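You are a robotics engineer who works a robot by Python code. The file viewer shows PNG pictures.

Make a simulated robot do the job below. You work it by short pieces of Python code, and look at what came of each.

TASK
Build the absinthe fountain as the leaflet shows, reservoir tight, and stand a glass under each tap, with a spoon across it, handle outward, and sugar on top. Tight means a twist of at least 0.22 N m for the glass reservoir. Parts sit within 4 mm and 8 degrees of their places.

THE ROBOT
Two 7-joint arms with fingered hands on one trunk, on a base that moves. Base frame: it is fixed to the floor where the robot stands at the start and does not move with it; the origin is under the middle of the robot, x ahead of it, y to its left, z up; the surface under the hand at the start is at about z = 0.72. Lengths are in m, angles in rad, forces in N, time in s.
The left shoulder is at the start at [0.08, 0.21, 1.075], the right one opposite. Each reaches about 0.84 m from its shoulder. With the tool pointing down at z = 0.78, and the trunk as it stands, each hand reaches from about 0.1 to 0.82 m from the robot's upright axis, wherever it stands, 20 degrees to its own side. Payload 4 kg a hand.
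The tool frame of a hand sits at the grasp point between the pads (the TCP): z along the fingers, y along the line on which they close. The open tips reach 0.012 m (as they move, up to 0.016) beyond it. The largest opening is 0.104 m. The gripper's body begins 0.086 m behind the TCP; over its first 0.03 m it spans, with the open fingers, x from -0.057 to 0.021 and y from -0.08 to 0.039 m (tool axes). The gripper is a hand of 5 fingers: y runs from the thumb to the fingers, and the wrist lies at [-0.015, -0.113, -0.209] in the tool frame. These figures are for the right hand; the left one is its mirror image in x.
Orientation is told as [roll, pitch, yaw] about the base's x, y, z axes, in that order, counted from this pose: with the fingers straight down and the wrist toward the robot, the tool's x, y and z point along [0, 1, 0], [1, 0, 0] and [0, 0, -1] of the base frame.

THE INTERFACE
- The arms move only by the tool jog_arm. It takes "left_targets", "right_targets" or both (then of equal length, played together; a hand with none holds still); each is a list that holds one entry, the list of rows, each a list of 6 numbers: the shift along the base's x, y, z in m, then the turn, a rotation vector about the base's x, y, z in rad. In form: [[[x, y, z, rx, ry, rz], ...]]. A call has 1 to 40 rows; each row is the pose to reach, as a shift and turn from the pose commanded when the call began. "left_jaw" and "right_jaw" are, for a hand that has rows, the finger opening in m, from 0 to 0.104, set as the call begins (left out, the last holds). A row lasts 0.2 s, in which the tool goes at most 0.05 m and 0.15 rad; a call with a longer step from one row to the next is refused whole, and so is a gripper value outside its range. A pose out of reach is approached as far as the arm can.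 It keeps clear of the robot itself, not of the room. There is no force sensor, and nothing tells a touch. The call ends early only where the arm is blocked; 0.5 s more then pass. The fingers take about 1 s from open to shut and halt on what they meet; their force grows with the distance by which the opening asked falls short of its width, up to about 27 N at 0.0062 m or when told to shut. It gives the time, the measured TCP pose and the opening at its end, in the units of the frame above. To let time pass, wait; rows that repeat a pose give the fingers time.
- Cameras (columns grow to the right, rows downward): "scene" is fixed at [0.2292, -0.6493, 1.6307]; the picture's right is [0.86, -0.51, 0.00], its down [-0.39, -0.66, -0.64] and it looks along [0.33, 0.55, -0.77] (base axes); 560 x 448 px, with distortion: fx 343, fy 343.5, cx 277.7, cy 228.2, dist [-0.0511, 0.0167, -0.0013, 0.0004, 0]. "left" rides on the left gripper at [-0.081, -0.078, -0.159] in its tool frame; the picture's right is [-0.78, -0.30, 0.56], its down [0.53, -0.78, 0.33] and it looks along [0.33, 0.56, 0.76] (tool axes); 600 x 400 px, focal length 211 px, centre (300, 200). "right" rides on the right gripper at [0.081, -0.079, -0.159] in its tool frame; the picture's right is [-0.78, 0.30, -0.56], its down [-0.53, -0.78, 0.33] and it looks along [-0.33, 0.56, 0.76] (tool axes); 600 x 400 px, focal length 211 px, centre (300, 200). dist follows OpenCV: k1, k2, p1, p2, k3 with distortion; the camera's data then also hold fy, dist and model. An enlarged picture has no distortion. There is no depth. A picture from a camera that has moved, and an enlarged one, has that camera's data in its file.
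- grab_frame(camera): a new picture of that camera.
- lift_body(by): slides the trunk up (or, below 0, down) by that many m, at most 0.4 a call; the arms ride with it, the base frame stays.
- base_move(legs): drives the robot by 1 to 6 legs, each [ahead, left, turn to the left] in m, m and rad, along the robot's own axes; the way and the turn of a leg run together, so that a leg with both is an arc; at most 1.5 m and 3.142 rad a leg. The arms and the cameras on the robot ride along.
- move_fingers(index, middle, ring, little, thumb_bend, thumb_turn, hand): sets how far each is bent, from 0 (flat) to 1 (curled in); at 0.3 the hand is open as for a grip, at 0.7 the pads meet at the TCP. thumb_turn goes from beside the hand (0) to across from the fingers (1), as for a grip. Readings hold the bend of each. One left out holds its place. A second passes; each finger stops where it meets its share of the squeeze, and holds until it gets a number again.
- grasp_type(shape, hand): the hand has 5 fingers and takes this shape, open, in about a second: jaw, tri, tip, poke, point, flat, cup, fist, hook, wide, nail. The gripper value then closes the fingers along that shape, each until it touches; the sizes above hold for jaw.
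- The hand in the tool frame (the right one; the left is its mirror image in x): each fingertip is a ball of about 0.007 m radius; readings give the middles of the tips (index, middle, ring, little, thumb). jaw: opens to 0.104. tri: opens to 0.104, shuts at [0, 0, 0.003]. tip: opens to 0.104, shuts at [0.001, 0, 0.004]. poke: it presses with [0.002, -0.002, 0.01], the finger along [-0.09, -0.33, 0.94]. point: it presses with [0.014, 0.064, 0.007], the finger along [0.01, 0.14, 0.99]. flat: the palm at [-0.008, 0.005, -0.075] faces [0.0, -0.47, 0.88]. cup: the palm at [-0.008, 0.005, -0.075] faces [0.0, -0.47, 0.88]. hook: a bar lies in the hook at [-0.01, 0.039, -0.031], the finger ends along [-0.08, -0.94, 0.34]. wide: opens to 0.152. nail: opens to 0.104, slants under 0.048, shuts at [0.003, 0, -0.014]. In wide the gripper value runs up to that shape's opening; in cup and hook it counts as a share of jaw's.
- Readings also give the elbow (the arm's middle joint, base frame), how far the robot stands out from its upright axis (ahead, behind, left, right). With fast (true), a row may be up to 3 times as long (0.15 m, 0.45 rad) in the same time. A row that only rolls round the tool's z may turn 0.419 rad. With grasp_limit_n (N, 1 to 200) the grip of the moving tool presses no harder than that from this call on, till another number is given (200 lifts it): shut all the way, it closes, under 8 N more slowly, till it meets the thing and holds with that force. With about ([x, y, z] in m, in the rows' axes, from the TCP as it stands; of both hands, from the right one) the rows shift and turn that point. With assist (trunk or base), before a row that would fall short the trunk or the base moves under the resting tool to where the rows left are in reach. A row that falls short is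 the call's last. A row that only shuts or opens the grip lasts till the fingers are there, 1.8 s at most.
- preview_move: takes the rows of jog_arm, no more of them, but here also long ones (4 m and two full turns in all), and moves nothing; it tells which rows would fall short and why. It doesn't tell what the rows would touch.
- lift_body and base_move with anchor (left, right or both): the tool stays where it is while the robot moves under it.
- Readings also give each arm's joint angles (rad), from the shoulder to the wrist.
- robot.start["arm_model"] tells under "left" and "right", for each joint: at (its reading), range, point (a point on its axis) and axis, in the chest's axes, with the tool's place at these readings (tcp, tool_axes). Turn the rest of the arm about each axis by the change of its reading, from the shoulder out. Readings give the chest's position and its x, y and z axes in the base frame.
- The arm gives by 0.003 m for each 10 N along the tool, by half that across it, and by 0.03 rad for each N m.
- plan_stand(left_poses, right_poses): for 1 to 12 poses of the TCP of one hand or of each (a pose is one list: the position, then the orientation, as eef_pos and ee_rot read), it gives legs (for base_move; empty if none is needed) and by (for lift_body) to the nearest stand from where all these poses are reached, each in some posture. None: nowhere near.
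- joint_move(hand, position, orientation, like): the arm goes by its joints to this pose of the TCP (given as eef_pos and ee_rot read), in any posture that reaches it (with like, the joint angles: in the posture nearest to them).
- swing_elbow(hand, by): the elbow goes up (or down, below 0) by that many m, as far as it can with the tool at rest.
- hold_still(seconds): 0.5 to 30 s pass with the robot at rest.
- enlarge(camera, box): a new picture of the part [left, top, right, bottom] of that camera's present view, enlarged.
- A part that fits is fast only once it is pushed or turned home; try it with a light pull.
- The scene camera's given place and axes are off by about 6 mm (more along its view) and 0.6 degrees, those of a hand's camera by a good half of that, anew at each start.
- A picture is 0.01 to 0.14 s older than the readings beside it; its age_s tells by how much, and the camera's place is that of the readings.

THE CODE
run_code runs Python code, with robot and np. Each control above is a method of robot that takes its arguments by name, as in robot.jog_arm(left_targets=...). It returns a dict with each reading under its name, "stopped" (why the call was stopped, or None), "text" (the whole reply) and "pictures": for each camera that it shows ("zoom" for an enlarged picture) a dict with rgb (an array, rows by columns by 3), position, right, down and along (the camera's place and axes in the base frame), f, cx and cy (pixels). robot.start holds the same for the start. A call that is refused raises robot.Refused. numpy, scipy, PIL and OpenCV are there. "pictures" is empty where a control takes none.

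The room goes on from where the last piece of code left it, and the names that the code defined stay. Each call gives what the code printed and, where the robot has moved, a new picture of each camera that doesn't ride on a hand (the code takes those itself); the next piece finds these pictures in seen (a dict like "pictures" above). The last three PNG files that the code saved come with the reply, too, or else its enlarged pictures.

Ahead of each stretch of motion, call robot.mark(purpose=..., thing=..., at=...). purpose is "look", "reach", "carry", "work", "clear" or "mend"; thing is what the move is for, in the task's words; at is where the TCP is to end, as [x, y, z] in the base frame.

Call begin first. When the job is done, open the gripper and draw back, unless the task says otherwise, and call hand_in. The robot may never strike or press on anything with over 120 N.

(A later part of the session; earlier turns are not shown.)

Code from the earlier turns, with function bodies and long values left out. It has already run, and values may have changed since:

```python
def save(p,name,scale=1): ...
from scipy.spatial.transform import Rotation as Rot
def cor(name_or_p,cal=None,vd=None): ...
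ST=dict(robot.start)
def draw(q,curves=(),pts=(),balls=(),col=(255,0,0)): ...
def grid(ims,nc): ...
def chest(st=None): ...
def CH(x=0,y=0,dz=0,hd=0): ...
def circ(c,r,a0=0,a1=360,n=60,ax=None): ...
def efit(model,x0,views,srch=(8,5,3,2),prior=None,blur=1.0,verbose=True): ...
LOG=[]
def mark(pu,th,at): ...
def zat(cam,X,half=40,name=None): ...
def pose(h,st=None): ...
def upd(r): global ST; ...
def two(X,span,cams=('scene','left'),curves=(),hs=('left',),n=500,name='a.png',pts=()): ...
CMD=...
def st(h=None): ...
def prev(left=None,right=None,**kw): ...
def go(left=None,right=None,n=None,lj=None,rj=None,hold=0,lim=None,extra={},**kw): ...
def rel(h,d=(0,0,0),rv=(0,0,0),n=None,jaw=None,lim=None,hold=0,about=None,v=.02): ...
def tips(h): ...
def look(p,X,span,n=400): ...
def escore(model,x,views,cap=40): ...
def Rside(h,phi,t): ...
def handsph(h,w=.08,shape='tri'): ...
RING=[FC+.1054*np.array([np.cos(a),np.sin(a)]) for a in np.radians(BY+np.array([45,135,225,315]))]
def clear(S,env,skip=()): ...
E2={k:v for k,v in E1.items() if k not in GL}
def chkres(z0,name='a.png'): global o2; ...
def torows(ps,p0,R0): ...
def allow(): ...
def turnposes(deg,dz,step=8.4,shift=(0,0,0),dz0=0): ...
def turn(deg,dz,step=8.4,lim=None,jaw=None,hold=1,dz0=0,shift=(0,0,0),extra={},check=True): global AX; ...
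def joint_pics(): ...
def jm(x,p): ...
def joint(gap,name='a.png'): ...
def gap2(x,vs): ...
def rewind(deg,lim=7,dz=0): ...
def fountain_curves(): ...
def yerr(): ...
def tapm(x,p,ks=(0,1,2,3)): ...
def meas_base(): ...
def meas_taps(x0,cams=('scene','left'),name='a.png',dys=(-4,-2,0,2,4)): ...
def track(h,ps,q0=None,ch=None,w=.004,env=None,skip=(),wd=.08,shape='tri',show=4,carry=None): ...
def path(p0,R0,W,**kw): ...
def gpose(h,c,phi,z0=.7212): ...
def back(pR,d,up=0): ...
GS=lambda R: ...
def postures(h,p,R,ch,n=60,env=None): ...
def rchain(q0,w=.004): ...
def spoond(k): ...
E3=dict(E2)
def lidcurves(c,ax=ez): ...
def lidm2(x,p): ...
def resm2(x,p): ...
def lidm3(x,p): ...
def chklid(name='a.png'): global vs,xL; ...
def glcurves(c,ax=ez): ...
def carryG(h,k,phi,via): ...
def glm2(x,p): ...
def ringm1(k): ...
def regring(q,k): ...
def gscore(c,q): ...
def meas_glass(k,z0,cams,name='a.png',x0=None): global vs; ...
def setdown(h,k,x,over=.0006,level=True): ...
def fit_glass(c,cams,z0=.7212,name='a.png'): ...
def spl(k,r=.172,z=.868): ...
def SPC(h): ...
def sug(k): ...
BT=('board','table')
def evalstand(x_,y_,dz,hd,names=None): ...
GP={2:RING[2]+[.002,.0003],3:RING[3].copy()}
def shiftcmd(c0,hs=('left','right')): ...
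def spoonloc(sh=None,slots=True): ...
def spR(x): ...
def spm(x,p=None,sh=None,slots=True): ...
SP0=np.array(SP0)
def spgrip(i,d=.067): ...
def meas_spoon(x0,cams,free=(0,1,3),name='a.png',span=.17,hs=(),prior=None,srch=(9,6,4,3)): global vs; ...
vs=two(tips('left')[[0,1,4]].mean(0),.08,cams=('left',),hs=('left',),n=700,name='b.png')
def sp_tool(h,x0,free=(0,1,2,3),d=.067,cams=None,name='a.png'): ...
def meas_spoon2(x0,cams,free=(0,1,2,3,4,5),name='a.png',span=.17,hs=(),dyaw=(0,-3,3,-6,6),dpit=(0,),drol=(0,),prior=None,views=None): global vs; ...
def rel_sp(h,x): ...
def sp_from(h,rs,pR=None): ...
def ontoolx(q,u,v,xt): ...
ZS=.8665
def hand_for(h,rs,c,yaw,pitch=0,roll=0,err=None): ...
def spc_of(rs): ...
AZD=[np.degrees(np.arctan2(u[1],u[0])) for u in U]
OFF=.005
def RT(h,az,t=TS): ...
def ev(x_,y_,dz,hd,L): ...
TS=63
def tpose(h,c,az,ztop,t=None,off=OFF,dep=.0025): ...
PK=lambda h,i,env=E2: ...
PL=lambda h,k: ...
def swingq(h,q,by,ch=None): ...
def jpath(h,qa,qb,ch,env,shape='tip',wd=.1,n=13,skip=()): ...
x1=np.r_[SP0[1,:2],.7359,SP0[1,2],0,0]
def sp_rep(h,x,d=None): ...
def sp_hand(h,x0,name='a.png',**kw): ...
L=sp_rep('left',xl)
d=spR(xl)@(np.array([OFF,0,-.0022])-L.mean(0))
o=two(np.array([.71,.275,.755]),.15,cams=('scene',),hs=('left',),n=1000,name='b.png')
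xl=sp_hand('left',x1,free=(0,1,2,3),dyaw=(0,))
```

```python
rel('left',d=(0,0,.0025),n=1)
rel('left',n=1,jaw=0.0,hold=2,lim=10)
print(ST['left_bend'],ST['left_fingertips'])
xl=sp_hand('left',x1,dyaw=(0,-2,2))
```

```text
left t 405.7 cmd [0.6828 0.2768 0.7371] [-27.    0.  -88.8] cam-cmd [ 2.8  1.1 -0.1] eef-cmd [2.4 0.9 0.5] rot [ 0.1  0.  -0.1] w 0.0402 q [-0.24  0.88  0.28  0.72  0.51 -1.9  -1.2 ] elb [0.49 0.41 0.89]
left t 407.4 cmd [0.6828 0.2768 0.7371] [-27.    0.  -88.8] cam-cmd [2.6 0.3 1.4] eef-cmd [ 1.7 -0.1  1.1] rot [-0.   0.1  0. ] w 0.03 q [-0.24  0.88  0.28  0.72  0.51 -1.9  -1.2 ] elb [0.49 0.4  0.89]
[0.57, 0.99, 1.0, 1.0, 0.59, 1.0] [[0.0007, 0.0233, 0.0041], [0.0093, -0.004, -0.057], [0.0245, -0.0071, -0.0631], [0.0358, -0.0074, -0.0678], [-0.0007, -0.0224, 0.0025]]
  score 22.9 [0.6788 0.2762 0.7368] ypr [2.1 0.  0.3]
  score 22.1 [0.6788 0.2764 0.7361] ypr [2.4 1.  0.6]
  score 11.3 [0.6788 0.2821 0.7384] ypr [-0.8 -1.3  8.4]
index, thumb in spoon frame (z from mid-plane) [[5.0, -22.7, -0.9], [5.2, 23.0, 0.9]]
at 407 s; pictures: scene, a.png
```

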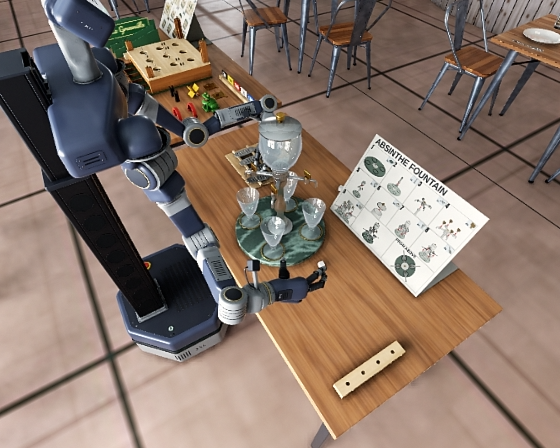

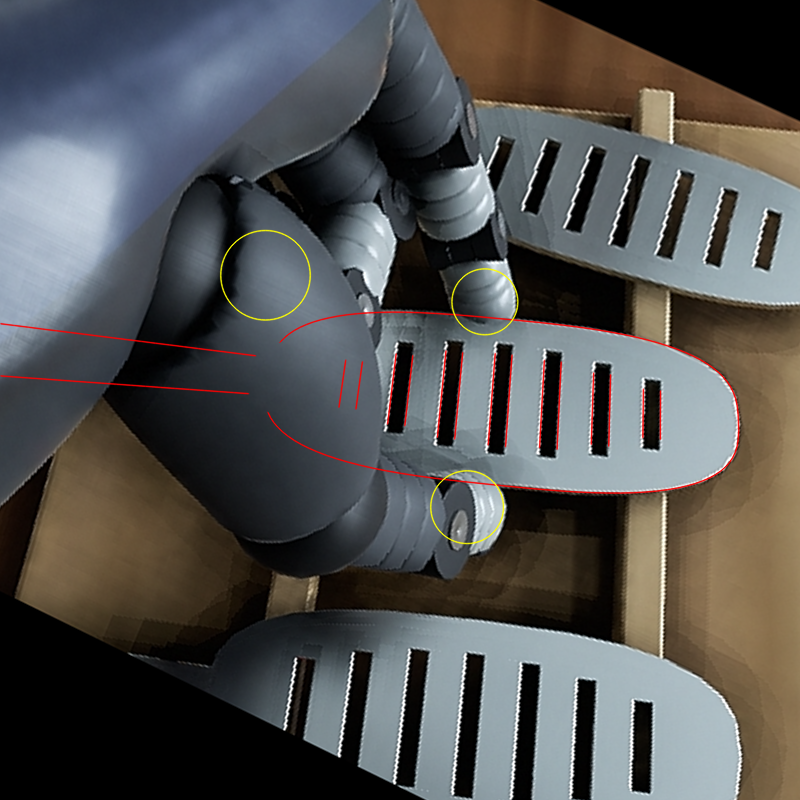

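```python
RS=rel_sp('left',xl)
rel('left',d=(0,0,.012),n=3)
def chk(h,name='a.png',**kw):
    global RS
    x=sp_hand(h,sp_from(h,RS),name=name,**kw);R2=rel_sp(h,x)
    print('  t',ST['t'],'w',ST[h+'_width'],'shift in tool mm',((R2[0]-RS[0])*1e3).round(1),'turn (roll,pitch,yaw)',np.degrees(Rot.from_matrix(RS[1].T@R2[1]).as_rotvec()).round(1));RS=R2;return x
xl=chk('left',dyaw=(0,),dpit=(0,3,6,10))
upd(robot.hold_still(seconds=4))
xl=chk('left','b.png',dyaw=(0,),dpit=(0,3,6))
print(ST['left_fingertips'])
```

```text
left t 408.4 cmd [0.6828 0.2768 0.7491] [-27.    0.  -88.8] cam-cmd [2.1 0.3 1.2] eef-cmd [ 2.1 -1.  -1. ] rot [-0.1  0.1 -0. ] w 0.0302 q [-0.25  0.89  0.29  0.75  0.52 -1.92 -1.18] elb [0.49 0.4  0.9 ]
  score 22.3 [0.6788 0.2763 0.7492] ypr [ 0.9  4.6 -0.6]
  score 22.2 [0.6788 0.2762 0.7491] ypr [ 0.9  4.7 -0.6]
  score 14.2 [0.6793 0.2769 0.7542] ypr [ -1.3  11.1 -24.5]
index, thumb in spoon frame (z from mid-plane) [[5.3, -22.6, -1.4], [4.6, 24.6, 0.2]]
  t 408.4 w 0.0302 shift in tool mm [ 0.1 -0.  -0.7] turn (roll,pitch,yaw) [-0.9  4.5 -1.1]
  score 22.0 [0.6787 0.276  0.7491] ypr [1.4 6.2 0.8]
  score 21.9 [0.6787 0.2759 0.749 ] ypr [1.4 6.4 0.7]
  score 16.7 [0.6791 0.2758 0.7516] ypr [ -0.6  11.1 -23.1]
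index, thumb in spoon frame (z from mid-plane) [[5.2, -22.3, -0.8], [4.4, 23.5, 0.5]]
  t 412.4 w 0.031 shift in tool mm [-0.1  0.4 -0. ] turn (roll,pitch,yaw) [1.4 1.6 0.4]
[[0.0007, 0.0233, 0.0041], [0.0091, -0.0032, -0.0565], [0.0251, -0.0053, -0.0639], [0.0369, -0.006, -0.0691], [-0.0009, -0.0224, 0.0026]]
at 412 s; pictures: scene, a.png, b.png
```

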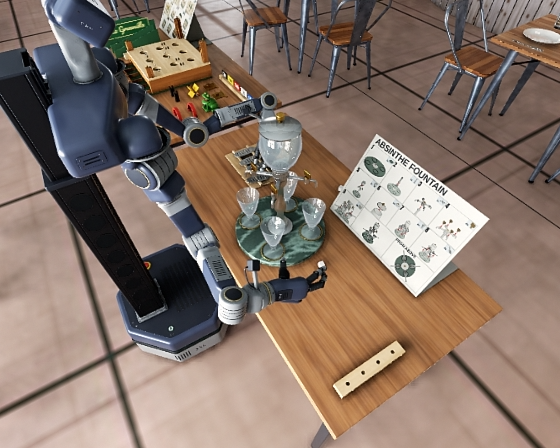

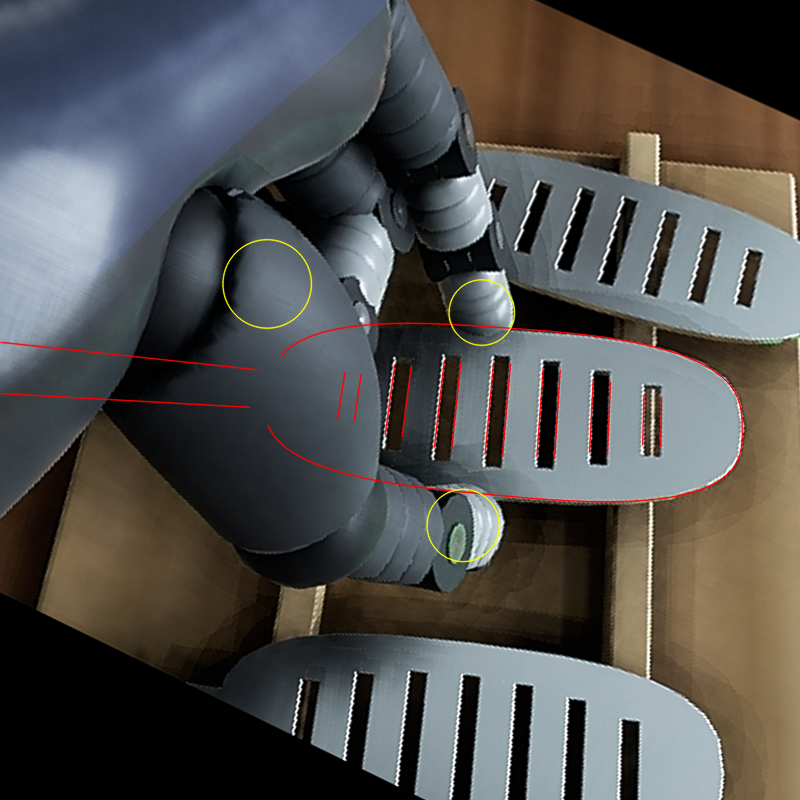

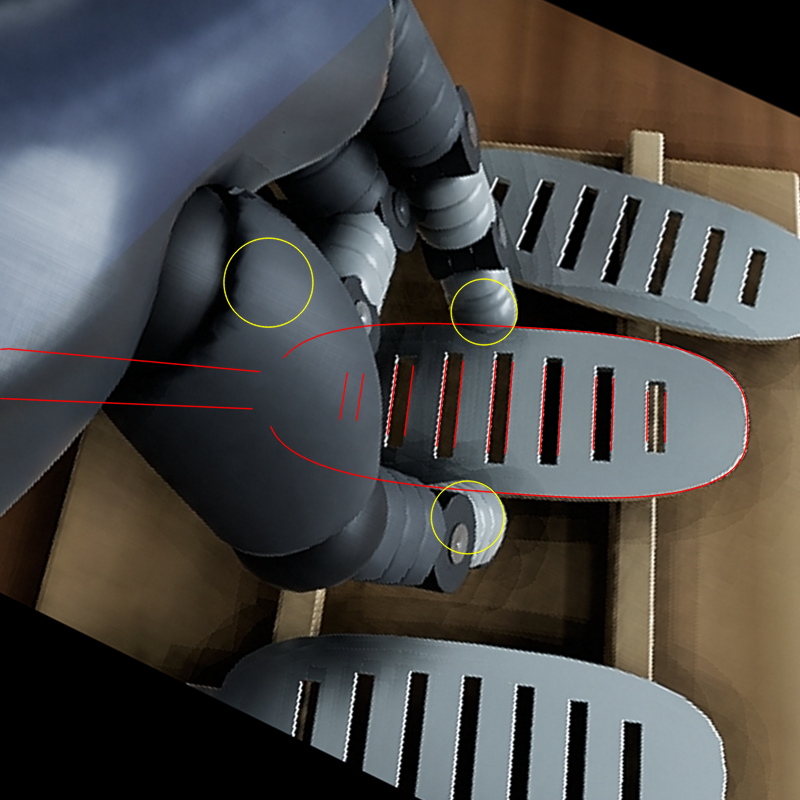

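```python
def hand_keep(h,rs,c,az,t=None,err=None):
    """hand pose at the given lean that puts the blade's middle at c with the handle at azimuth az, roll levelled"""
    R=Rside(h,az+180,t or TS);e=Rot.from_matrix(R@rs[1]).as_euler('ZYX');return hand_for(h,rs,c,az,np.degrees(e[1]),0,err=err)
ERR=np.array([.002,.0005,-.001])
HF=hand_keep('left',RS,np.r_[GP[0],ZS],AZD[0],err=ERR);HM=hand_keep('left',RS,[.695,.165,.895],27,err=ERR)
HH=(HF[0]-HF[1][:,2]*.022,HF[1])
Wl=[(CMD['left'][0]+[0,0,.085],None,.7),(HM[0],HM[1],.8),(HH[0],HH[1],.6)]
ps=path(*CMD['left'],Wl)
track('left',ps,env=E2,wd=.04,shape='tip',skip=BT)
for p,R in ps: print(sp_from('left',RS,(p,R))[:3].round(3),end=' ')
r=prev(left=Wl)
```

```text
left err 0.000 arm (0.083, 'taps', 13) hand (0.012, 'G0', 13) torso 0.134 lim 0.0 q [-0.42  0.89 -0.21  1.24  0.64 -1.44  0.14] elb [[0.51, 0.43, 0.91], [0.5, 0.41, 0.91], [0.48, 0.38, 0.9]]
[0.677 0.276 0.756] [0.677 0.276 0.78 ] [0.677 0.275 0.807] [0.678 0.268 0.83 ] [0.68  0.25  0.847] [0.684 0.226 0.861] [0.687 0.202 0.874] [0.69  0.179 0.887] [0.691 0.155 0.893] [0.689 0.133 0.893] [0.687 0.11  0.891] [0.685 0.088 0.889] [0.682 0.068 0.888] [0.682 0.061 0.887] 14 rows: every row is in reach
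at 412 s; pictures: scene
```

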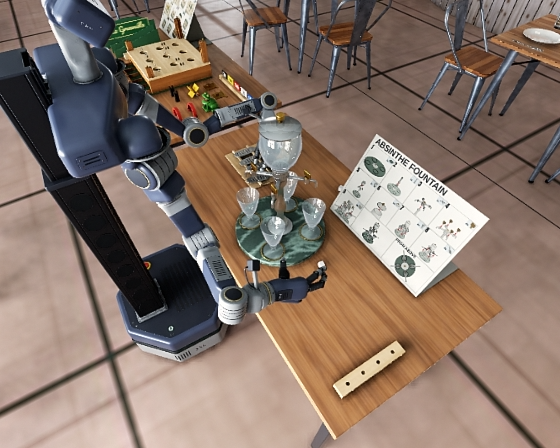

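```python
HA=hand_keep('left',RS,[.679,.27,.795],6,err=ERR)
Wl=[(HA[0],HA[1],.6),(HM[0],HM[1],.8),(HH[0],HH[1],.6)]
track('left',path(*CMD['left'],Wl),env=E2,wd=.04,shape='tip',skip=BT)
mark('carry','spoon',HF[0])
go(left=Wl)
xl=chk('left',dyaw=(0,),dpit=(0,3,6))
def rim(k,views,z=.8635):
    m=lambda x,p:[circ([x[0],x[1],z],.0362,n=90)]
    best=[]
    for dx,dy in ((0,0),(.002,0),(-.002,0),(0,.002),(0,-.002)):
        x=efit(m,GP[k]+[dx,dy],views,srch=(8,5,3,2),verbose=False);best.append((escore(m,x,views),x))
    return max(best,key=lambda b:b[0])[1]
qv=vs[0];g=rim(0,[qv]);print('rim in this view',g,(g-GP[0])*1e3)
save(draw(qv,spm(xl)+[circ([*g,.8635],.0362),circ([*RING[0],.7368],.0379)],[]),'a.png')
o=two(np.r_[RING[0],.92],.2,cams=('scene',),hs=('left',),n=700,name='b.png')
```

```text
left err 0.000 arm (0.083, 'taps', 12) hand (0.012, 'G0', 12) torso 0.108 lim 0.02 q [-0.64  0.88  0.18  1.24  0.41 -1.53 -0.01] elb [[0.49, 0.38, 0.9], [0.48, 0.35, 0.91], [0.45, 0.33, 0.9]]
left t 415.4 cmd [0.6852 0.0663 0.8882] [-27.   -0.8 -44. ] cam-cmd [ 2.5  0.3 -2.6] eef-cmd [ 2.  -0.7 -1.5] rot [-0.  -0.3 -0.1] w 0.0311 q [-0.75  0.91  0.36  1.23  0.29 -1.55 -0.1 ] elb [0.44 0.31 0.9 ]
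  score 22.2 [0.6843 0.0612 0.8839] ypr [46.3  9.  -0.8]
  score 22.2 [0.6843 0.0612 0.8839] ypr [46.3  8.8 -0.7]
  score 16.9 [0.6849 0.061  0.8854] ypr [ 44.4  12.5 -16.2]
index, thumb in spoon frame (z from mid-plane) [[5.1, -22.1, -0.2], [4.5, 23.6, 1.6]]
  t 415.4 w 0.0311 shift in tool mm [0.3 0.1 0.5] turn (roll,pitch,yaw) [-0.6  3.1  0.3]
rim in this view [0.6751 0.0542] [-1.8116  0.0842]
at 415 s; pictures: scene, a.png, b.png
```

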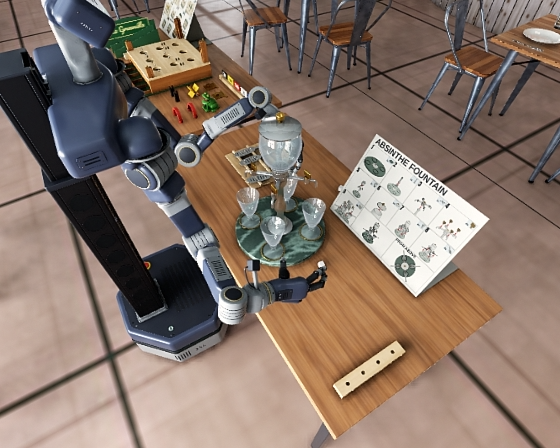

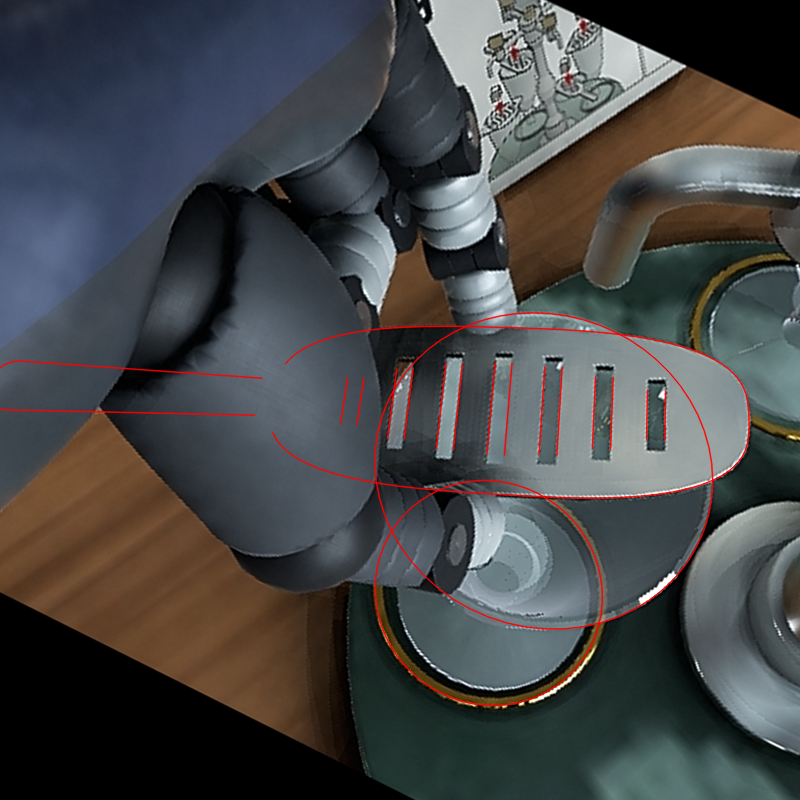

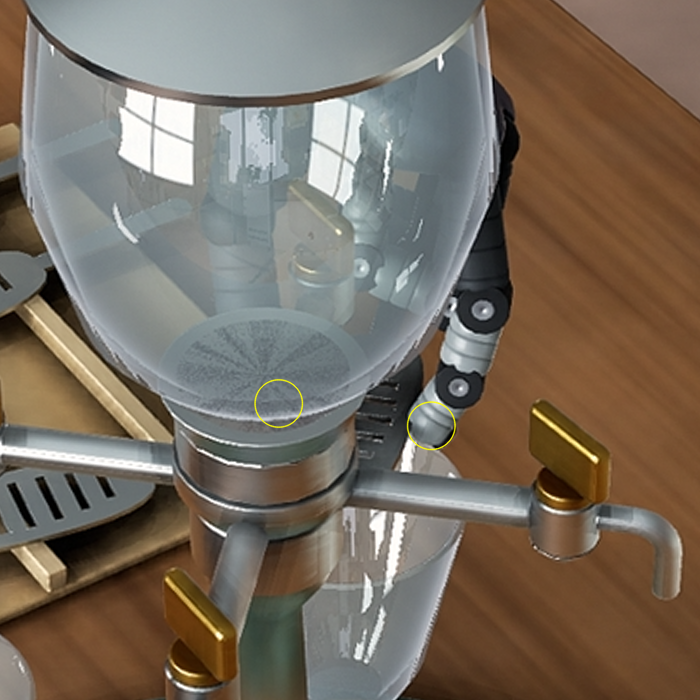

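```python
def rim3(k,views,r=.0365,g0=None):
    m=lambda x,p:[circ([x[0],x[1],x[2]],r,n=120)]
    g0=rim(k,views) if g0 is None else g0
    x=efit(m,np.r_[g0,.8637],views,srch=(5,3,2,2),verbose=False,prior=[1,1,.002]);return x
for r_ in (.0358,.0362,.0368): print(r_,rim3(0,[qv],r_,g).round(4))
q2=look(cor(zat('left',np.r_[g,.864],110)),np.r_[g,.864],.1,900)
save(draw(q2,[circ([*g,.8635],.0368),circ([*g,.8635],.0348)],[]),'a.png')
```

```text
0.0358 [0.6747 0.0545 0.8647]
0.0362 [0.6751 0.0548 0.8644]
0.0368 [0.6758 0.0537 0.8613]
at 415 s; pictures: a.png
```

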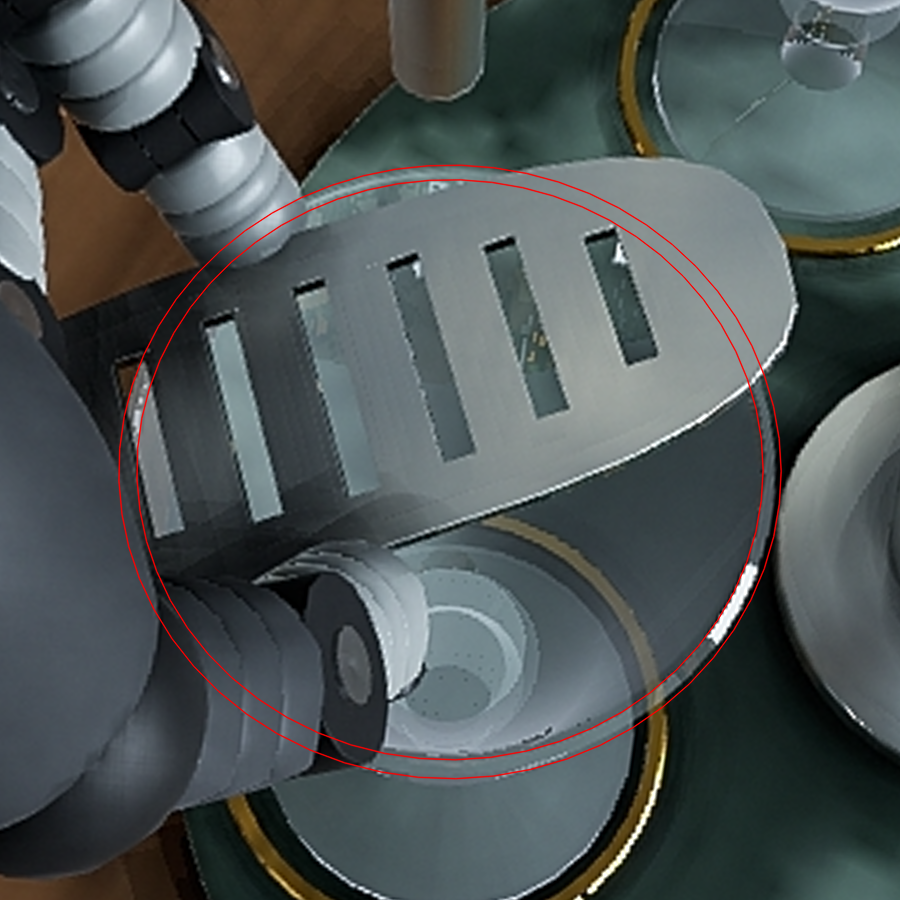

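```python
def sp_down(h,x,c,az,dpitch=0,n=4,v=None):
    p,R=CMD[h];Rs=spR(x);Rn=spR(np.r_[0,0,0,np.radians(az),x[4]+np.radians(dpitch),0]);Q=Rn@Rs.T
    pa=pose(h)[0];pn=np.array(c)+Q@(pa-x[:3])
    go(**{h:[(p+pn-pa,Q@R,.3)]},hold=1)
sp_down('left',xl,[.6755,.054,.8667],AZD[0],-4)
def chk2(h,k):
    global qv
    x=chk(h,dyaw=(0,),dpit=(0,-3,3));qv=vs[0];g=rim3(k,[qv],.036);g2=rim(k,[qv])
    print('rim',g.round(4),g2.round(4),'spoon-rim (along,across,up)',(spR(np.r_[0,0,0,x[3],0,0]).T@(x[:3]-g)*1e3).round(1),(spR(np.r_[0,0,0,x[3],0,0]).T@(x[:3]-np.r_[g2,.8635])*1e3).round(1))
    save(draw(qv,spm(x)+[circ(g,.0365),circ([*RING[k],.7368],.0379)],[]),'a.png');return x,g
xl,g=chk2('left',0)
o=two(np.r_[RING[0],.85],.2,cams=('scene',),hs=('left',),n=700,name='b.png',curves=spm(xl)+glcurves(np.r_[GP[0],.737]))
```

```text
left t 416.5 cmd [0.6764 0.059  0.8714] [-23.   -0.  -44.3] cam-cmd [ 1.3 -0.1 -2.3] eef-cmd [2.1 0.3 0. ] rot [-0.1 -0.   0.2] w 0.0311 q [-0.78  0.88  0.32  1.25  0.24 -1.52 -0.08] elb [0.43 0.31 0.89]
  score 22.8 [0.6743 0.0535 0.8671] ypr [46.2  5.6  0.4]
  score 22.7 [0.6743 0.0535 0.8671] ypr [46.1  5.7  0.4]
  score 22.7 [0.6743 0.0536 0.8671] ypr [46.2  5.7  0.3]
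index, thumb in spoon frame (z from mid-plane) [[5.2, -22.1, -0.0], [4.4, 23.7, 1.5]]
  t 416.5 w 0.0311 shift in tool mm [-0.  0. -0.] turn (roll,pitch,yaw) [ 0.4  0.4 -0.2]
rim [0.6735 0.0542 0.8647] [0.6739 0.0538] spoon-rim (along,across,up) [ 0.1 -1.   2.4] [ 0.1 -0.4  3.6]
at 417 s; pictures: scene, a.png, b.png
```

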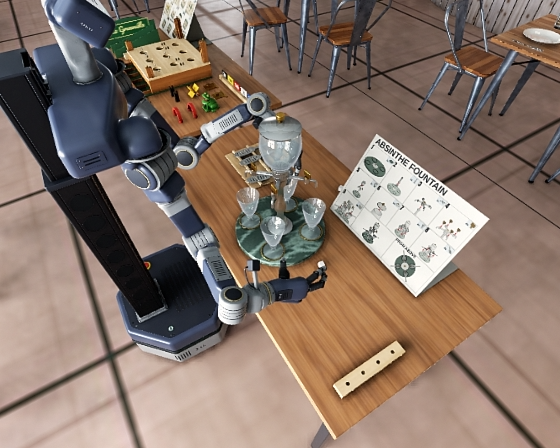

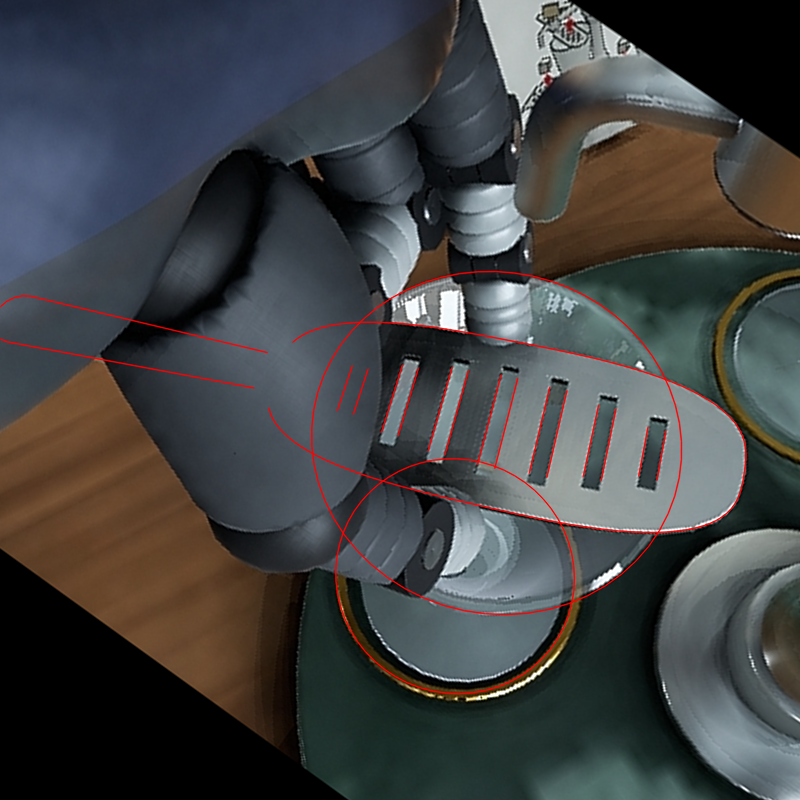

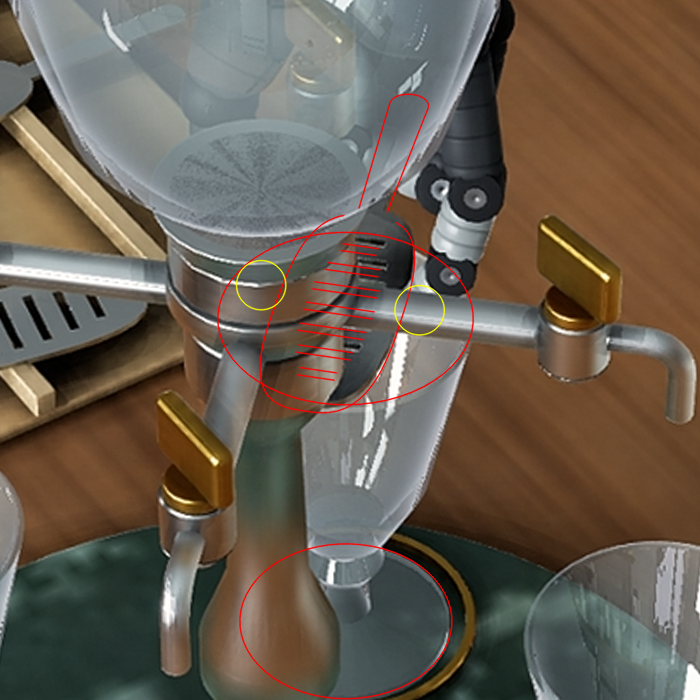

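```python
qs0=o[0][1]
mark('clear','spoon',CMD['left'][0]-CMD['left'][1][:,2]*.04)
rel('left',n=1,jaw=0.040,hold=1)
print(ST['left_fingertips'])
x_=sp_from('left',RS);x_[4]=0;x_[2]-=.001;RS=rel_sp('left',x_)
xl,g=chk2('left',0)
o=two(np.r_[RING[0],.85],.2,cams=('scene',),hs=('left',),n=700,name='b.png')
save(grid([qs0['rgb'],o[0][1]['rgb']],2),'b.png')
```

```text
left t 418.0 cmd [0.6764 0.059  0.8714] [-23.   -0.  -44.3] cam-cmd [ 1.4 -0.6 -1.8] eef-cmd [ 2.2 -0.2  0.5] rot [-0.1  0.   0.1] w 0.0405 q [-0.78  0.88  0.32  1.25  0.24 -1.52 -0.08] elb [0.43 0.31 0.89]
[[0.0006, 0.0274, 0.004], [0.0091, -0.0032, -0.0565], [0.0251, -0.0053, -0.0639], [0.0369, -0.006, -0.0691], [0.0006, -0.0276, 0.003]]
  score 22.0 [0.6737 0.0541 0.8629] ypr [46.6 -1.2 -1.4]
  score 19.9 [0.674  0.0536 0.8639] ypr [45.7 -3.1 -2.9]
  score 11.6 [0.6764 0.0518 0.8641] ypr [ 45.7   5.6 -13.7]
index, thumb in spoon frame (z from mid-plane) [[4.5, -27.5, 3.3], [5.7, 27.5, 5.4]]
  t 418.0 w 0.0405 shift in tool mm [ 1.6 -1.2  3.2] turn (roll,pitch,yaw) [-1.8 -1.2  0.5]
rim [0.6772 0.0564 0.8634] [0.6774 0.0565] spoon-rim (along,across,up) [-4.1  0.9 -0.4] [-4.4  1.  -0.6]
at 418 s; pictures: scene, a.png, b.png
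```

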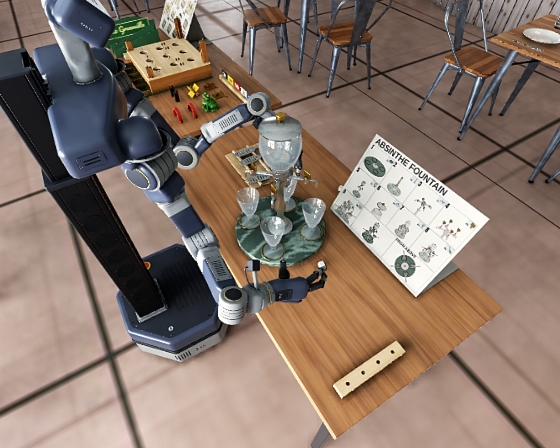

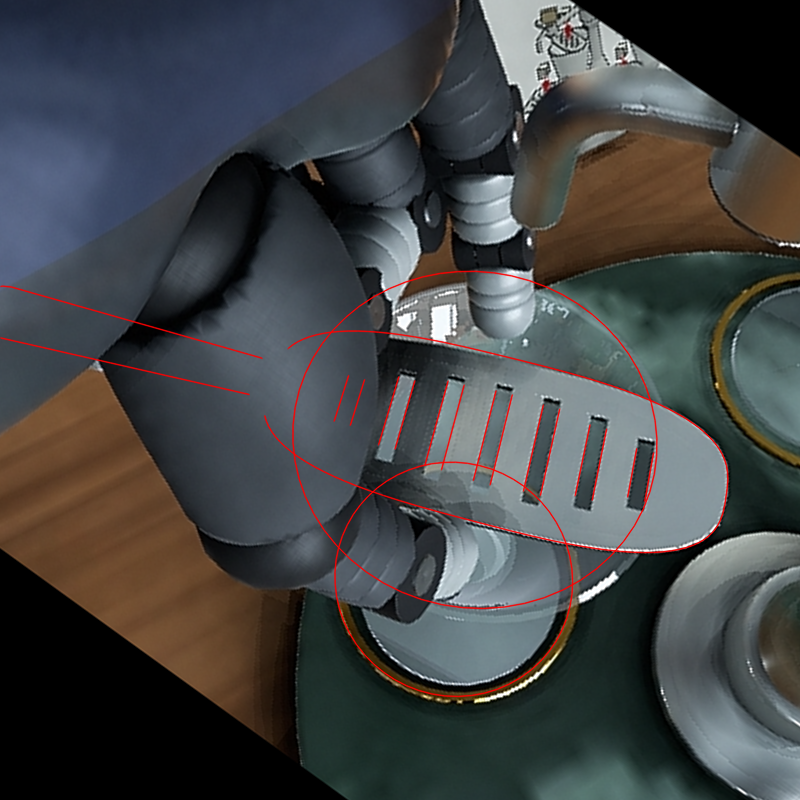

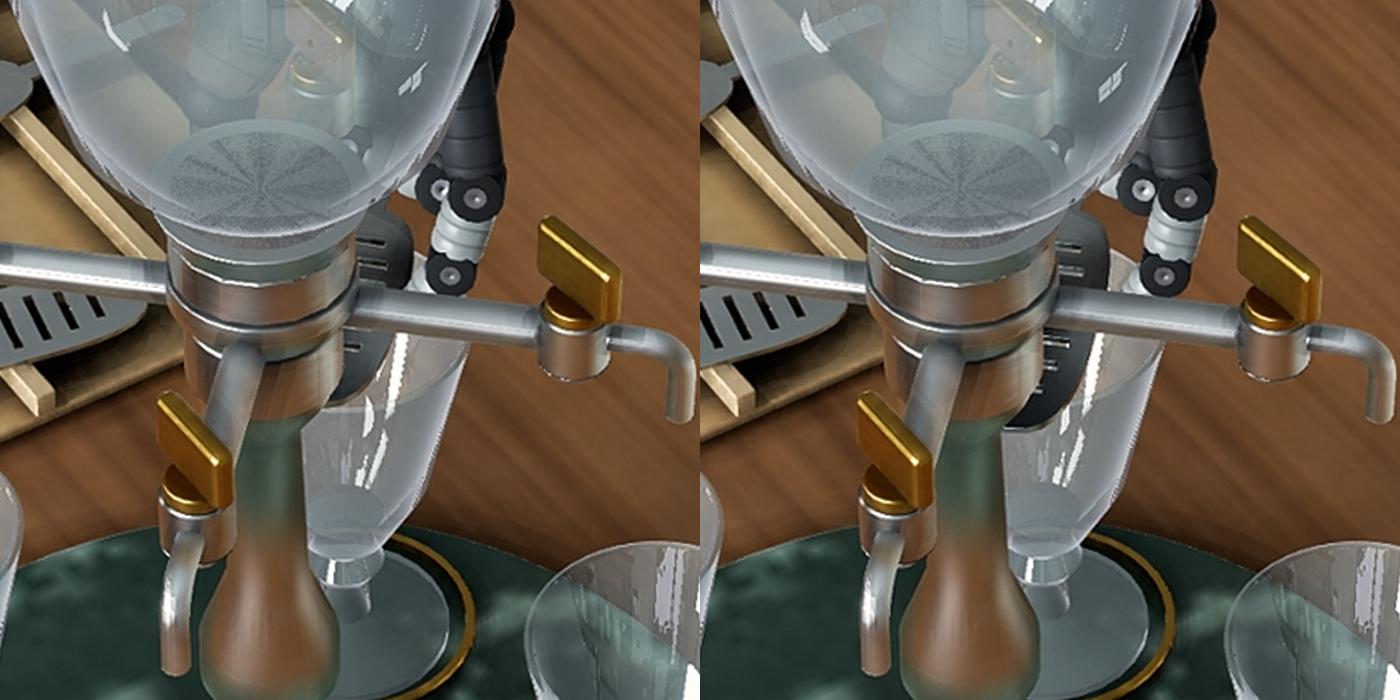

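```python
ZR=.8612;ZS=ZR+.0025
p,R=CMD['left'];OFF=.007
P0=tpose('left',SP0[0],np.degrees(SP0[0,2]),.7359,off=.0085,dep=0)
Tm=tpose('left',[.70,.17],20,.885)
Wl=[(p-R[:,2]*.03,None,.5),Tm,(P0[0]+[-.002,0,.03],P0[1])]
E5={**E2,'S0':E3['S0']}
q=track('left',path(p,R,Wl),env=E5,wd=.04,shape='tip',skip=BT+('G0','S0'))
q=track('left',path(Wl[-1][0],P0[1],[P0]),q,env=E5,wd=.04,shape='tip',skip=BT)
PWs=tpose('left',[.63,.25],15,.80)
q1=track('left',path(*P0,[(P0[0]+[0,0,.025],None),PWs]),q,env=E5,wd=.04,shape='tip',skip=BT)
T1=tpose('left',RING[1],AZD[1],ZS,dep=0)
for B in [(.08,.18,0),(.06,.18,0),(.06,.22,0),(.07,.14,0),(.07,.18,8)]:
    cb=CH(B[0],B[1],.025,np.radians(B[2]));Q=cb[1];print('B',B)
    ps=cb[0]+Q@(PWs[0]-chest()[0]);Rs_=Q@PWs[1]
    H=handsph('left',.04,'tip');print('   ride end',ps.round(3),clear(np.c_[H[:,:3]@Rs_.T+ps,H[:,3]],E5,BT))
    Tn=tpose('left',[.48,.14],100,.895)
    q2=track('left',path(ps,Rs_,[Tn,(T1[0]-T1[1][:,2]*.022,T1[1]),T1]),q1,cb,env=E5,wd=.04,shape='tip',skip=BT+('G1',),show=5)
```

```text
left err 0.000 arm (0.068, 'taps', 0) hand (0.011, 'taps', 0) torso 0.091 lim 0.06 q [-0.31  0.96  0.11  0.67  0.65 -1.94 -1.18] elb [[0.47, 0.32, 0.91], [0.5, 0.37, 0.92], [0.5, 0.39, 0.91]]
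  left err 0.000 arm (0.096, 'board', 2) hand (0.055, 'S0', 0) torso 0.147 lim 0.08 q [-0.29  0.95  0.06  0.58  0.67 -1.86 -1.24] elb [[0.5, 0.39, 0.91], [0.5, 0.39, 0.91], [0.5, 0.39, 0.91]]
  left err 0.000 arm (0.074, 'table', 5) hand (0.057, 'S0', 1) torso 0.129 lim 0.06 q [-0.23  0.66  0.09  1.29  0.78 -1.94 -0.7 ] elb [[0.49, 0.4, 0.9], [0.46, 0.41, 0.87], [0.44, 0.42, 0.85]]
B (0.08, 0.18, 0)
   ride end [0.515 0.178 0.8  ] (0.043, 'G1')
  left err 0.000 arm (0.067, 'taps', 19) hand (0.019, 'taps', 19) torso 0.057 lim 0.09 q [-0.93  0.67 -0.12  1.54 -0.7  -1.87  1.67] elb [[0.27, 0.36, 0.82], [0.23, 0.36, 0.81], [0.25, 0.32, 0.82], [0.26, 0.25, 0.85]]
B (0.06, 0.18, 0)
   ride end [0.495 0.178 0.8  ] (0.044, 'G1')
  left err 0.000 arm (0.067, 'taps', 19) hand (0.019, 'taps', 19) torso 0.067 lim 0.09 q [-0.9   0.7  -0.12  1.49 -0.68 -1.83  1.66] elb [[0.26, 0.36, 0.83], [0.22, 0.36, 0.81], [0.24, 0.32, 0.83], [0.25, 0.25, 0.86]]
B (0.06, 0.22, 0)
   ride end [0.495 0.218 0.8  ] (0.084, 'G1')
  left err 0.000 arm (0.067, 'taps', 19) hand (0.019, 'taps', 19) torso 0.069 lim 0.09 q [-0.96  0.78 -0.1   1.33 -0.69 -1.8   1.74] elb [[0.26, 0.4, 0.83], [0.23, 0.39, 0.82], [0.25, 0.34, 0.84], [0.25, 0.27, 0.87]]
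B (0.07, 0.14, 0)
   ride end [0.505 0.138 0.8  ] (0.003, 'G1')
  left err 0.000 arm (0.067, 'taps', 19) hand (0.019, 'taps', 19) torso 0.059 lim 0.08 q [-0.84  0.6  -0.14  1.66 -0.68 -1.86  1.6 ] elb [[0.26, 0.32, 0.82], [0.22, 0.33, 0.81], [0.24, 0.3, 0.82], [0.25, 0.24, 0.84]]
B (0.07, 0.18, 8)
   ride end [0.501 0.238 0.8  ] (0.107, 'G1')
  left err 0.000 arm (0.067, 'taps', 17) hand (0.019, 'taps', 17) torso 0.061 lim 0.09 q [-0.99  0.75 -0.15  1.4  -0.64 -1.79  1.68] elb [[0.24, 0.38, 0.82], [0.21, 0.37, 0.82], [0.23, 0.33, 0.83], [0.25, 0.26, 0.87]]
at 418 s; pictures: none, as the robot has not moved
```

```python
go(left=Wl[:1])
xs0=meas_spoon2(np.r_[.675,.054,ZS,np.radians(46.3),0,0],('left',),free=(0,1,2,3),dyaw=(0,),name='b.png')
qv=vs[0]
def rim(k,views,z=None,r=.0366):
    z=z or ZR-.0003
    m=lambda x,p:[circ([x[0],x[1],z],r,n=90)];best=[]
    for dx,dy in ((0,0),(.0015,0),(-.0015,0),(0,.0015),(0,-.0015)):
        x=efit(m,GP[k]+[dx,dy],views,srch=(6,4,3,2),verbose=False);best.append((escore(m,x,views),x))
    return max(best,key=lambda b:b[0])[1]
g=rim(0,[qv],z=xs0[2]-.0028);print('rim',g,'spoon-rim',(xs0[:2]-g)*1e3)
save(draw(qv,spm(xs0)+[circ([*g,xs0[2]-.0028],.0366),circ([*RING[0],.7368],.0379)],[]),'b.png')
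mark('reach','spoon',P0[0])
go(left=Wl[1:],lj=.041)
x0=np.r_[SP0[0,:2],.7359,SP0[0,2],0,0]
xl=sp_hand('left',x0,free=(0,1,2,3),dyaw=(0,))
```

```text
left t 419.3 cmd [0.6845 0.0674 0.899 ] [-23.   -0.  -44.3] cam-cmd [ 2.7  0.  -2.5] eef-cmd [ 3.2  1.5 -1.8] rot [-0.2 -0.   0.2] w 0.0383 q [-0.75  0.94  0.32  1.25  0.24 -1.59 -0.08] elb [0.45 0.3  0.91]
  score 27.2 [0.6755 0.0528 0.8632] ypr [48.5  0.   0. ]
rim [0.6758 0.0532] spoon-rim [-0.3268 -0.3358]
left t 421.8 cmd [0.6626 0.2257 0.7678] [ -27.     0.  -100.8] cam-cmd [ 0.8 -0.2 -0.7] eef-cmd [ 0.1 -0.2 -0.6] rot [-0.2  0.3 -0.1] w 0.0383 q [-0.35  0.96  0.22  0.67  0.55 -1.96 -1.21] elb [0.5  0.38 0.91]
  score 22.9 [0.6551 0.2253 0.7353] ypr [-10.8   0.    0. ]
index, thumb in spoon frame (z from mid-plane) [[6.7, -25.6, 29.4], [6.1, 30.6, 29.9]]
at 422 s; pictures: scene, b.png, a.png
```

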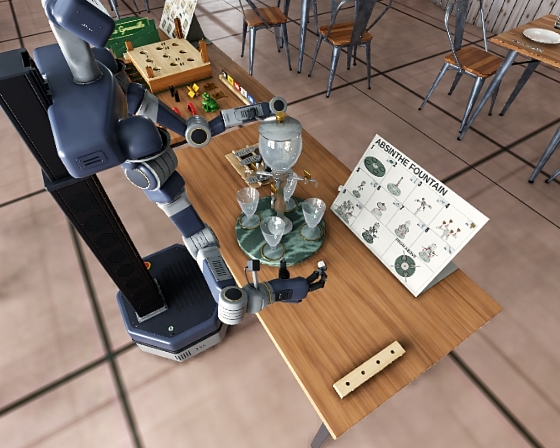

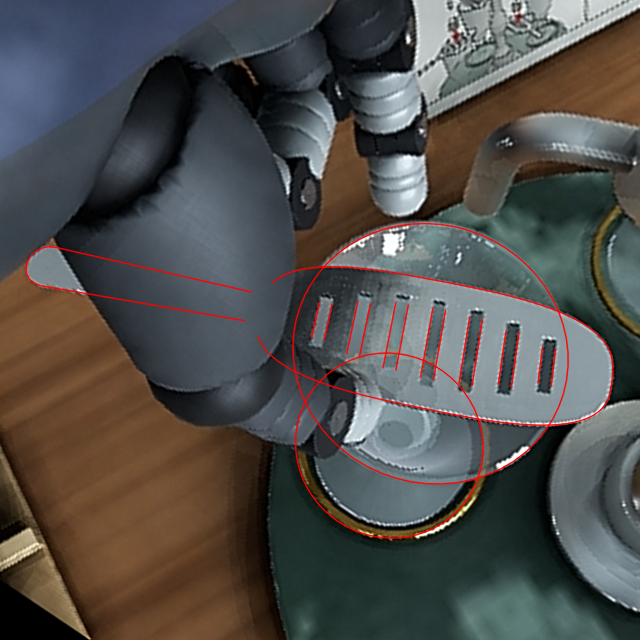

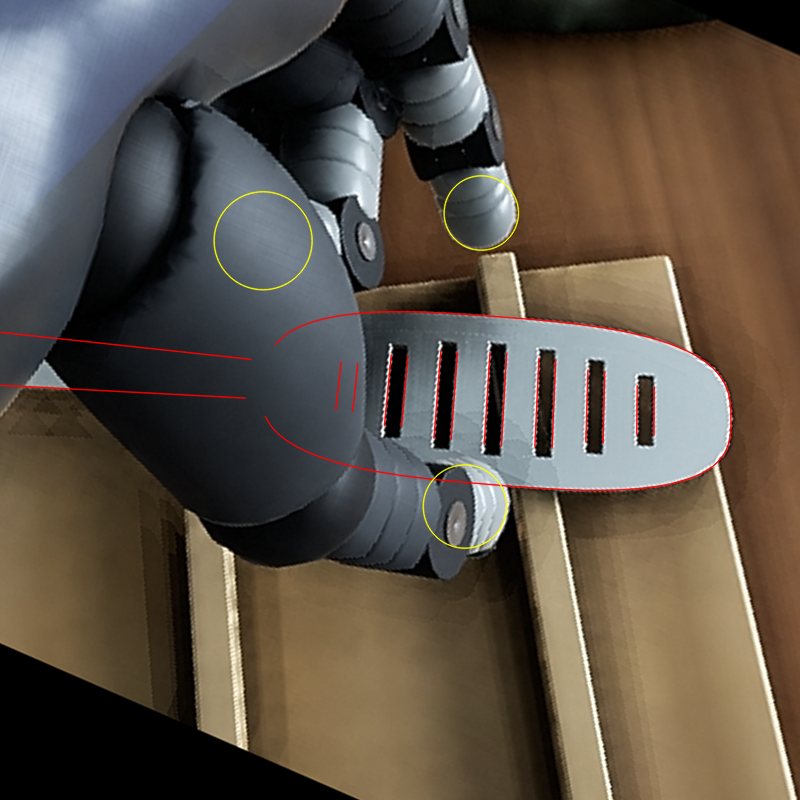

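```python
SPL={0:xs0}
L=sp_rep('left',xl)
d=spR(xl)@(np.array([.013,0,-.0012])-L.mean(0));print(d)
go(left=[(CMD['left'][0]+d*[1,1,.45],None,.4),(CMD['left'][0]+d,None,.3)])
print(ST['left_fingertips'])
xl=sp_hand('left',xl,free=(0,1,2,3),dyaw=(0,))
```

```text
index, thumb in spoon frame (z from mid-plane) [[6.7, -25.6, 29.4], [6.1, 30.6, 29.9]]
[ 0.006  -0.0037 -0.0309]
left t 423.1 cmd [0.6686 0.222  0.7369] [ -27.     0.  -100.8] cam-cmd [2.5 0.8 1.2] eef-cmd [3.3 0.9 1.4] rot [-0.1  0.2 -0.1] w 0.0386 q [-0.34  1.    0.2   0.51  0.54 -1.85 -1.28] elb [0.5  0.38 0.92]
[[0.0006, 0.0274, 0.004], [0.0094, -0.0039, -0.0481], [0.0256, -0.007, -0.0552], [0.0362, -0.0089, -0.0613], [-0.0004, -0.0301, 0.0038]]
  score 26.6 [0.6552 0.2266 0.7366] ypr [-10.6   0.    0. ]
index, thumb in spoon frame (z from mid-plane) [[14.9, -28.2, -1.1], [14.3, 29.3, -0.6]]
at 423 s; pictures: scene, a.png
```

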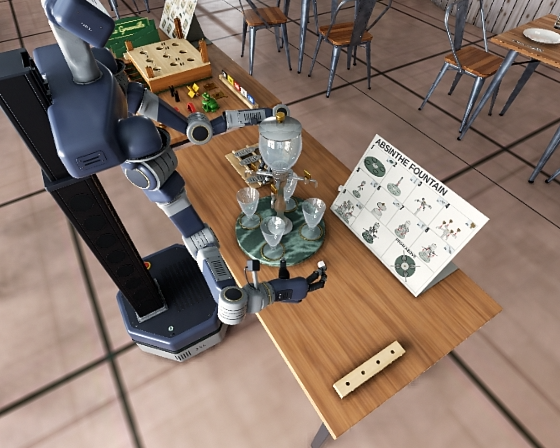

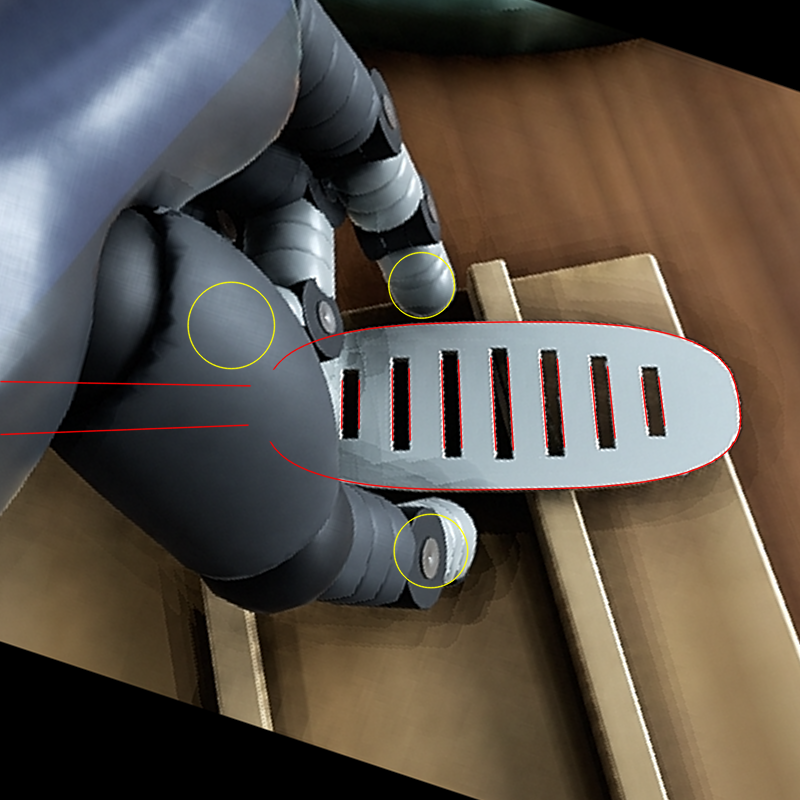

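```python
rel('left',d=spR(xl)@[-.0035,-.0004,0],n=1)
rel('left',n=1,jaw=0.0,hold=2,lim=10)
xl=sp_hand('left',xl,dyaw=(0,-2,2),name='b.png');RS=rel_sp('left',xl)
mark('carry','spoon',T1[0])
rel('left',d=(0,0,.012),n=3)
xl=chk('left',dyaw=(0,),dpit=(0,3,-3))
```

```text
left t 423.8 cmd [0.6651 0.2223 0.7369] [ -27.     0.  -100.8] cam-cmd [ 4.3 -0.1  0.4] eef-cmd [4.  0.2 1.4] rot [-0.1  0.1  0. ] w 0.042 q [-0.34  0.98  0.2   0.54  0.54 -1.86 -1.28] elb [0.5  0.38 0.92]
left t 424.9 cmd [0.6651 0.2223 0.7369] [ -27.     0.  -100.8] cam-cmd [3.3 0.7 1.3] eef-cmd [3.5 1.2 0.5] rot [ 0.1  0.1 -0.1] w 0.0294 q [-0.34  0.98  0.2   0.54  0.54 -1.87 -1.27] elb [0.5  0.38 0.92]
  score 25.6 [0.6544 0.2276 0.737 ] ypr [-10.8  -0.3   0.4]
  score 25.5 [0.6544 0.2276 0.737 ] ypr [-10.9  -0.2   0.4]
  score 16.2 [0.654  0.2256 0.7368] ypr [-10.2   0.6  -1.1]
index, thumb in spoon frame (z from mid-plane) [[12.7, -21.8, -1.2], [11.9, 23.8, 0.0]]
left t 425.9 cmd [0.6651 0.2223 0.7489] [ -27.     0.  -100.8] cam-cmd [ 1.6  0.8 -0.8] eef-cmd [ 2.5  0.  -2.5] rot [-0.1  0.2 -0. ] w 0.0278 q [-0.35  0.98  0.2   0.58  0.55 -1.9  -1.25] elb [0.5  0.38 0.91]
  score 25.4 [0.6529 0.2271 0.746 ] ypr [-12.1   0.8  -0.2]
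  score 25.4 [0.6529 0.227  0.7458] ypr [-12.1   1.1  -0.3]
  score 25.4 [0.6529 0.227  0.7459] ypr [-12.2   1.   -0.3]
index, thumb in spoon frame (z from mid-plane) [[12.6, -22.3, 0.3], [13.0, 24.1, 0.8]]
  t 425.9 w 0.0278 shift in tool mm [0.7 0.6 0.6] turn (roll,pitch,yaw) [-0.5  1.1 -1.3]
at 426 s; pictures: scene, b.png, a.png
```

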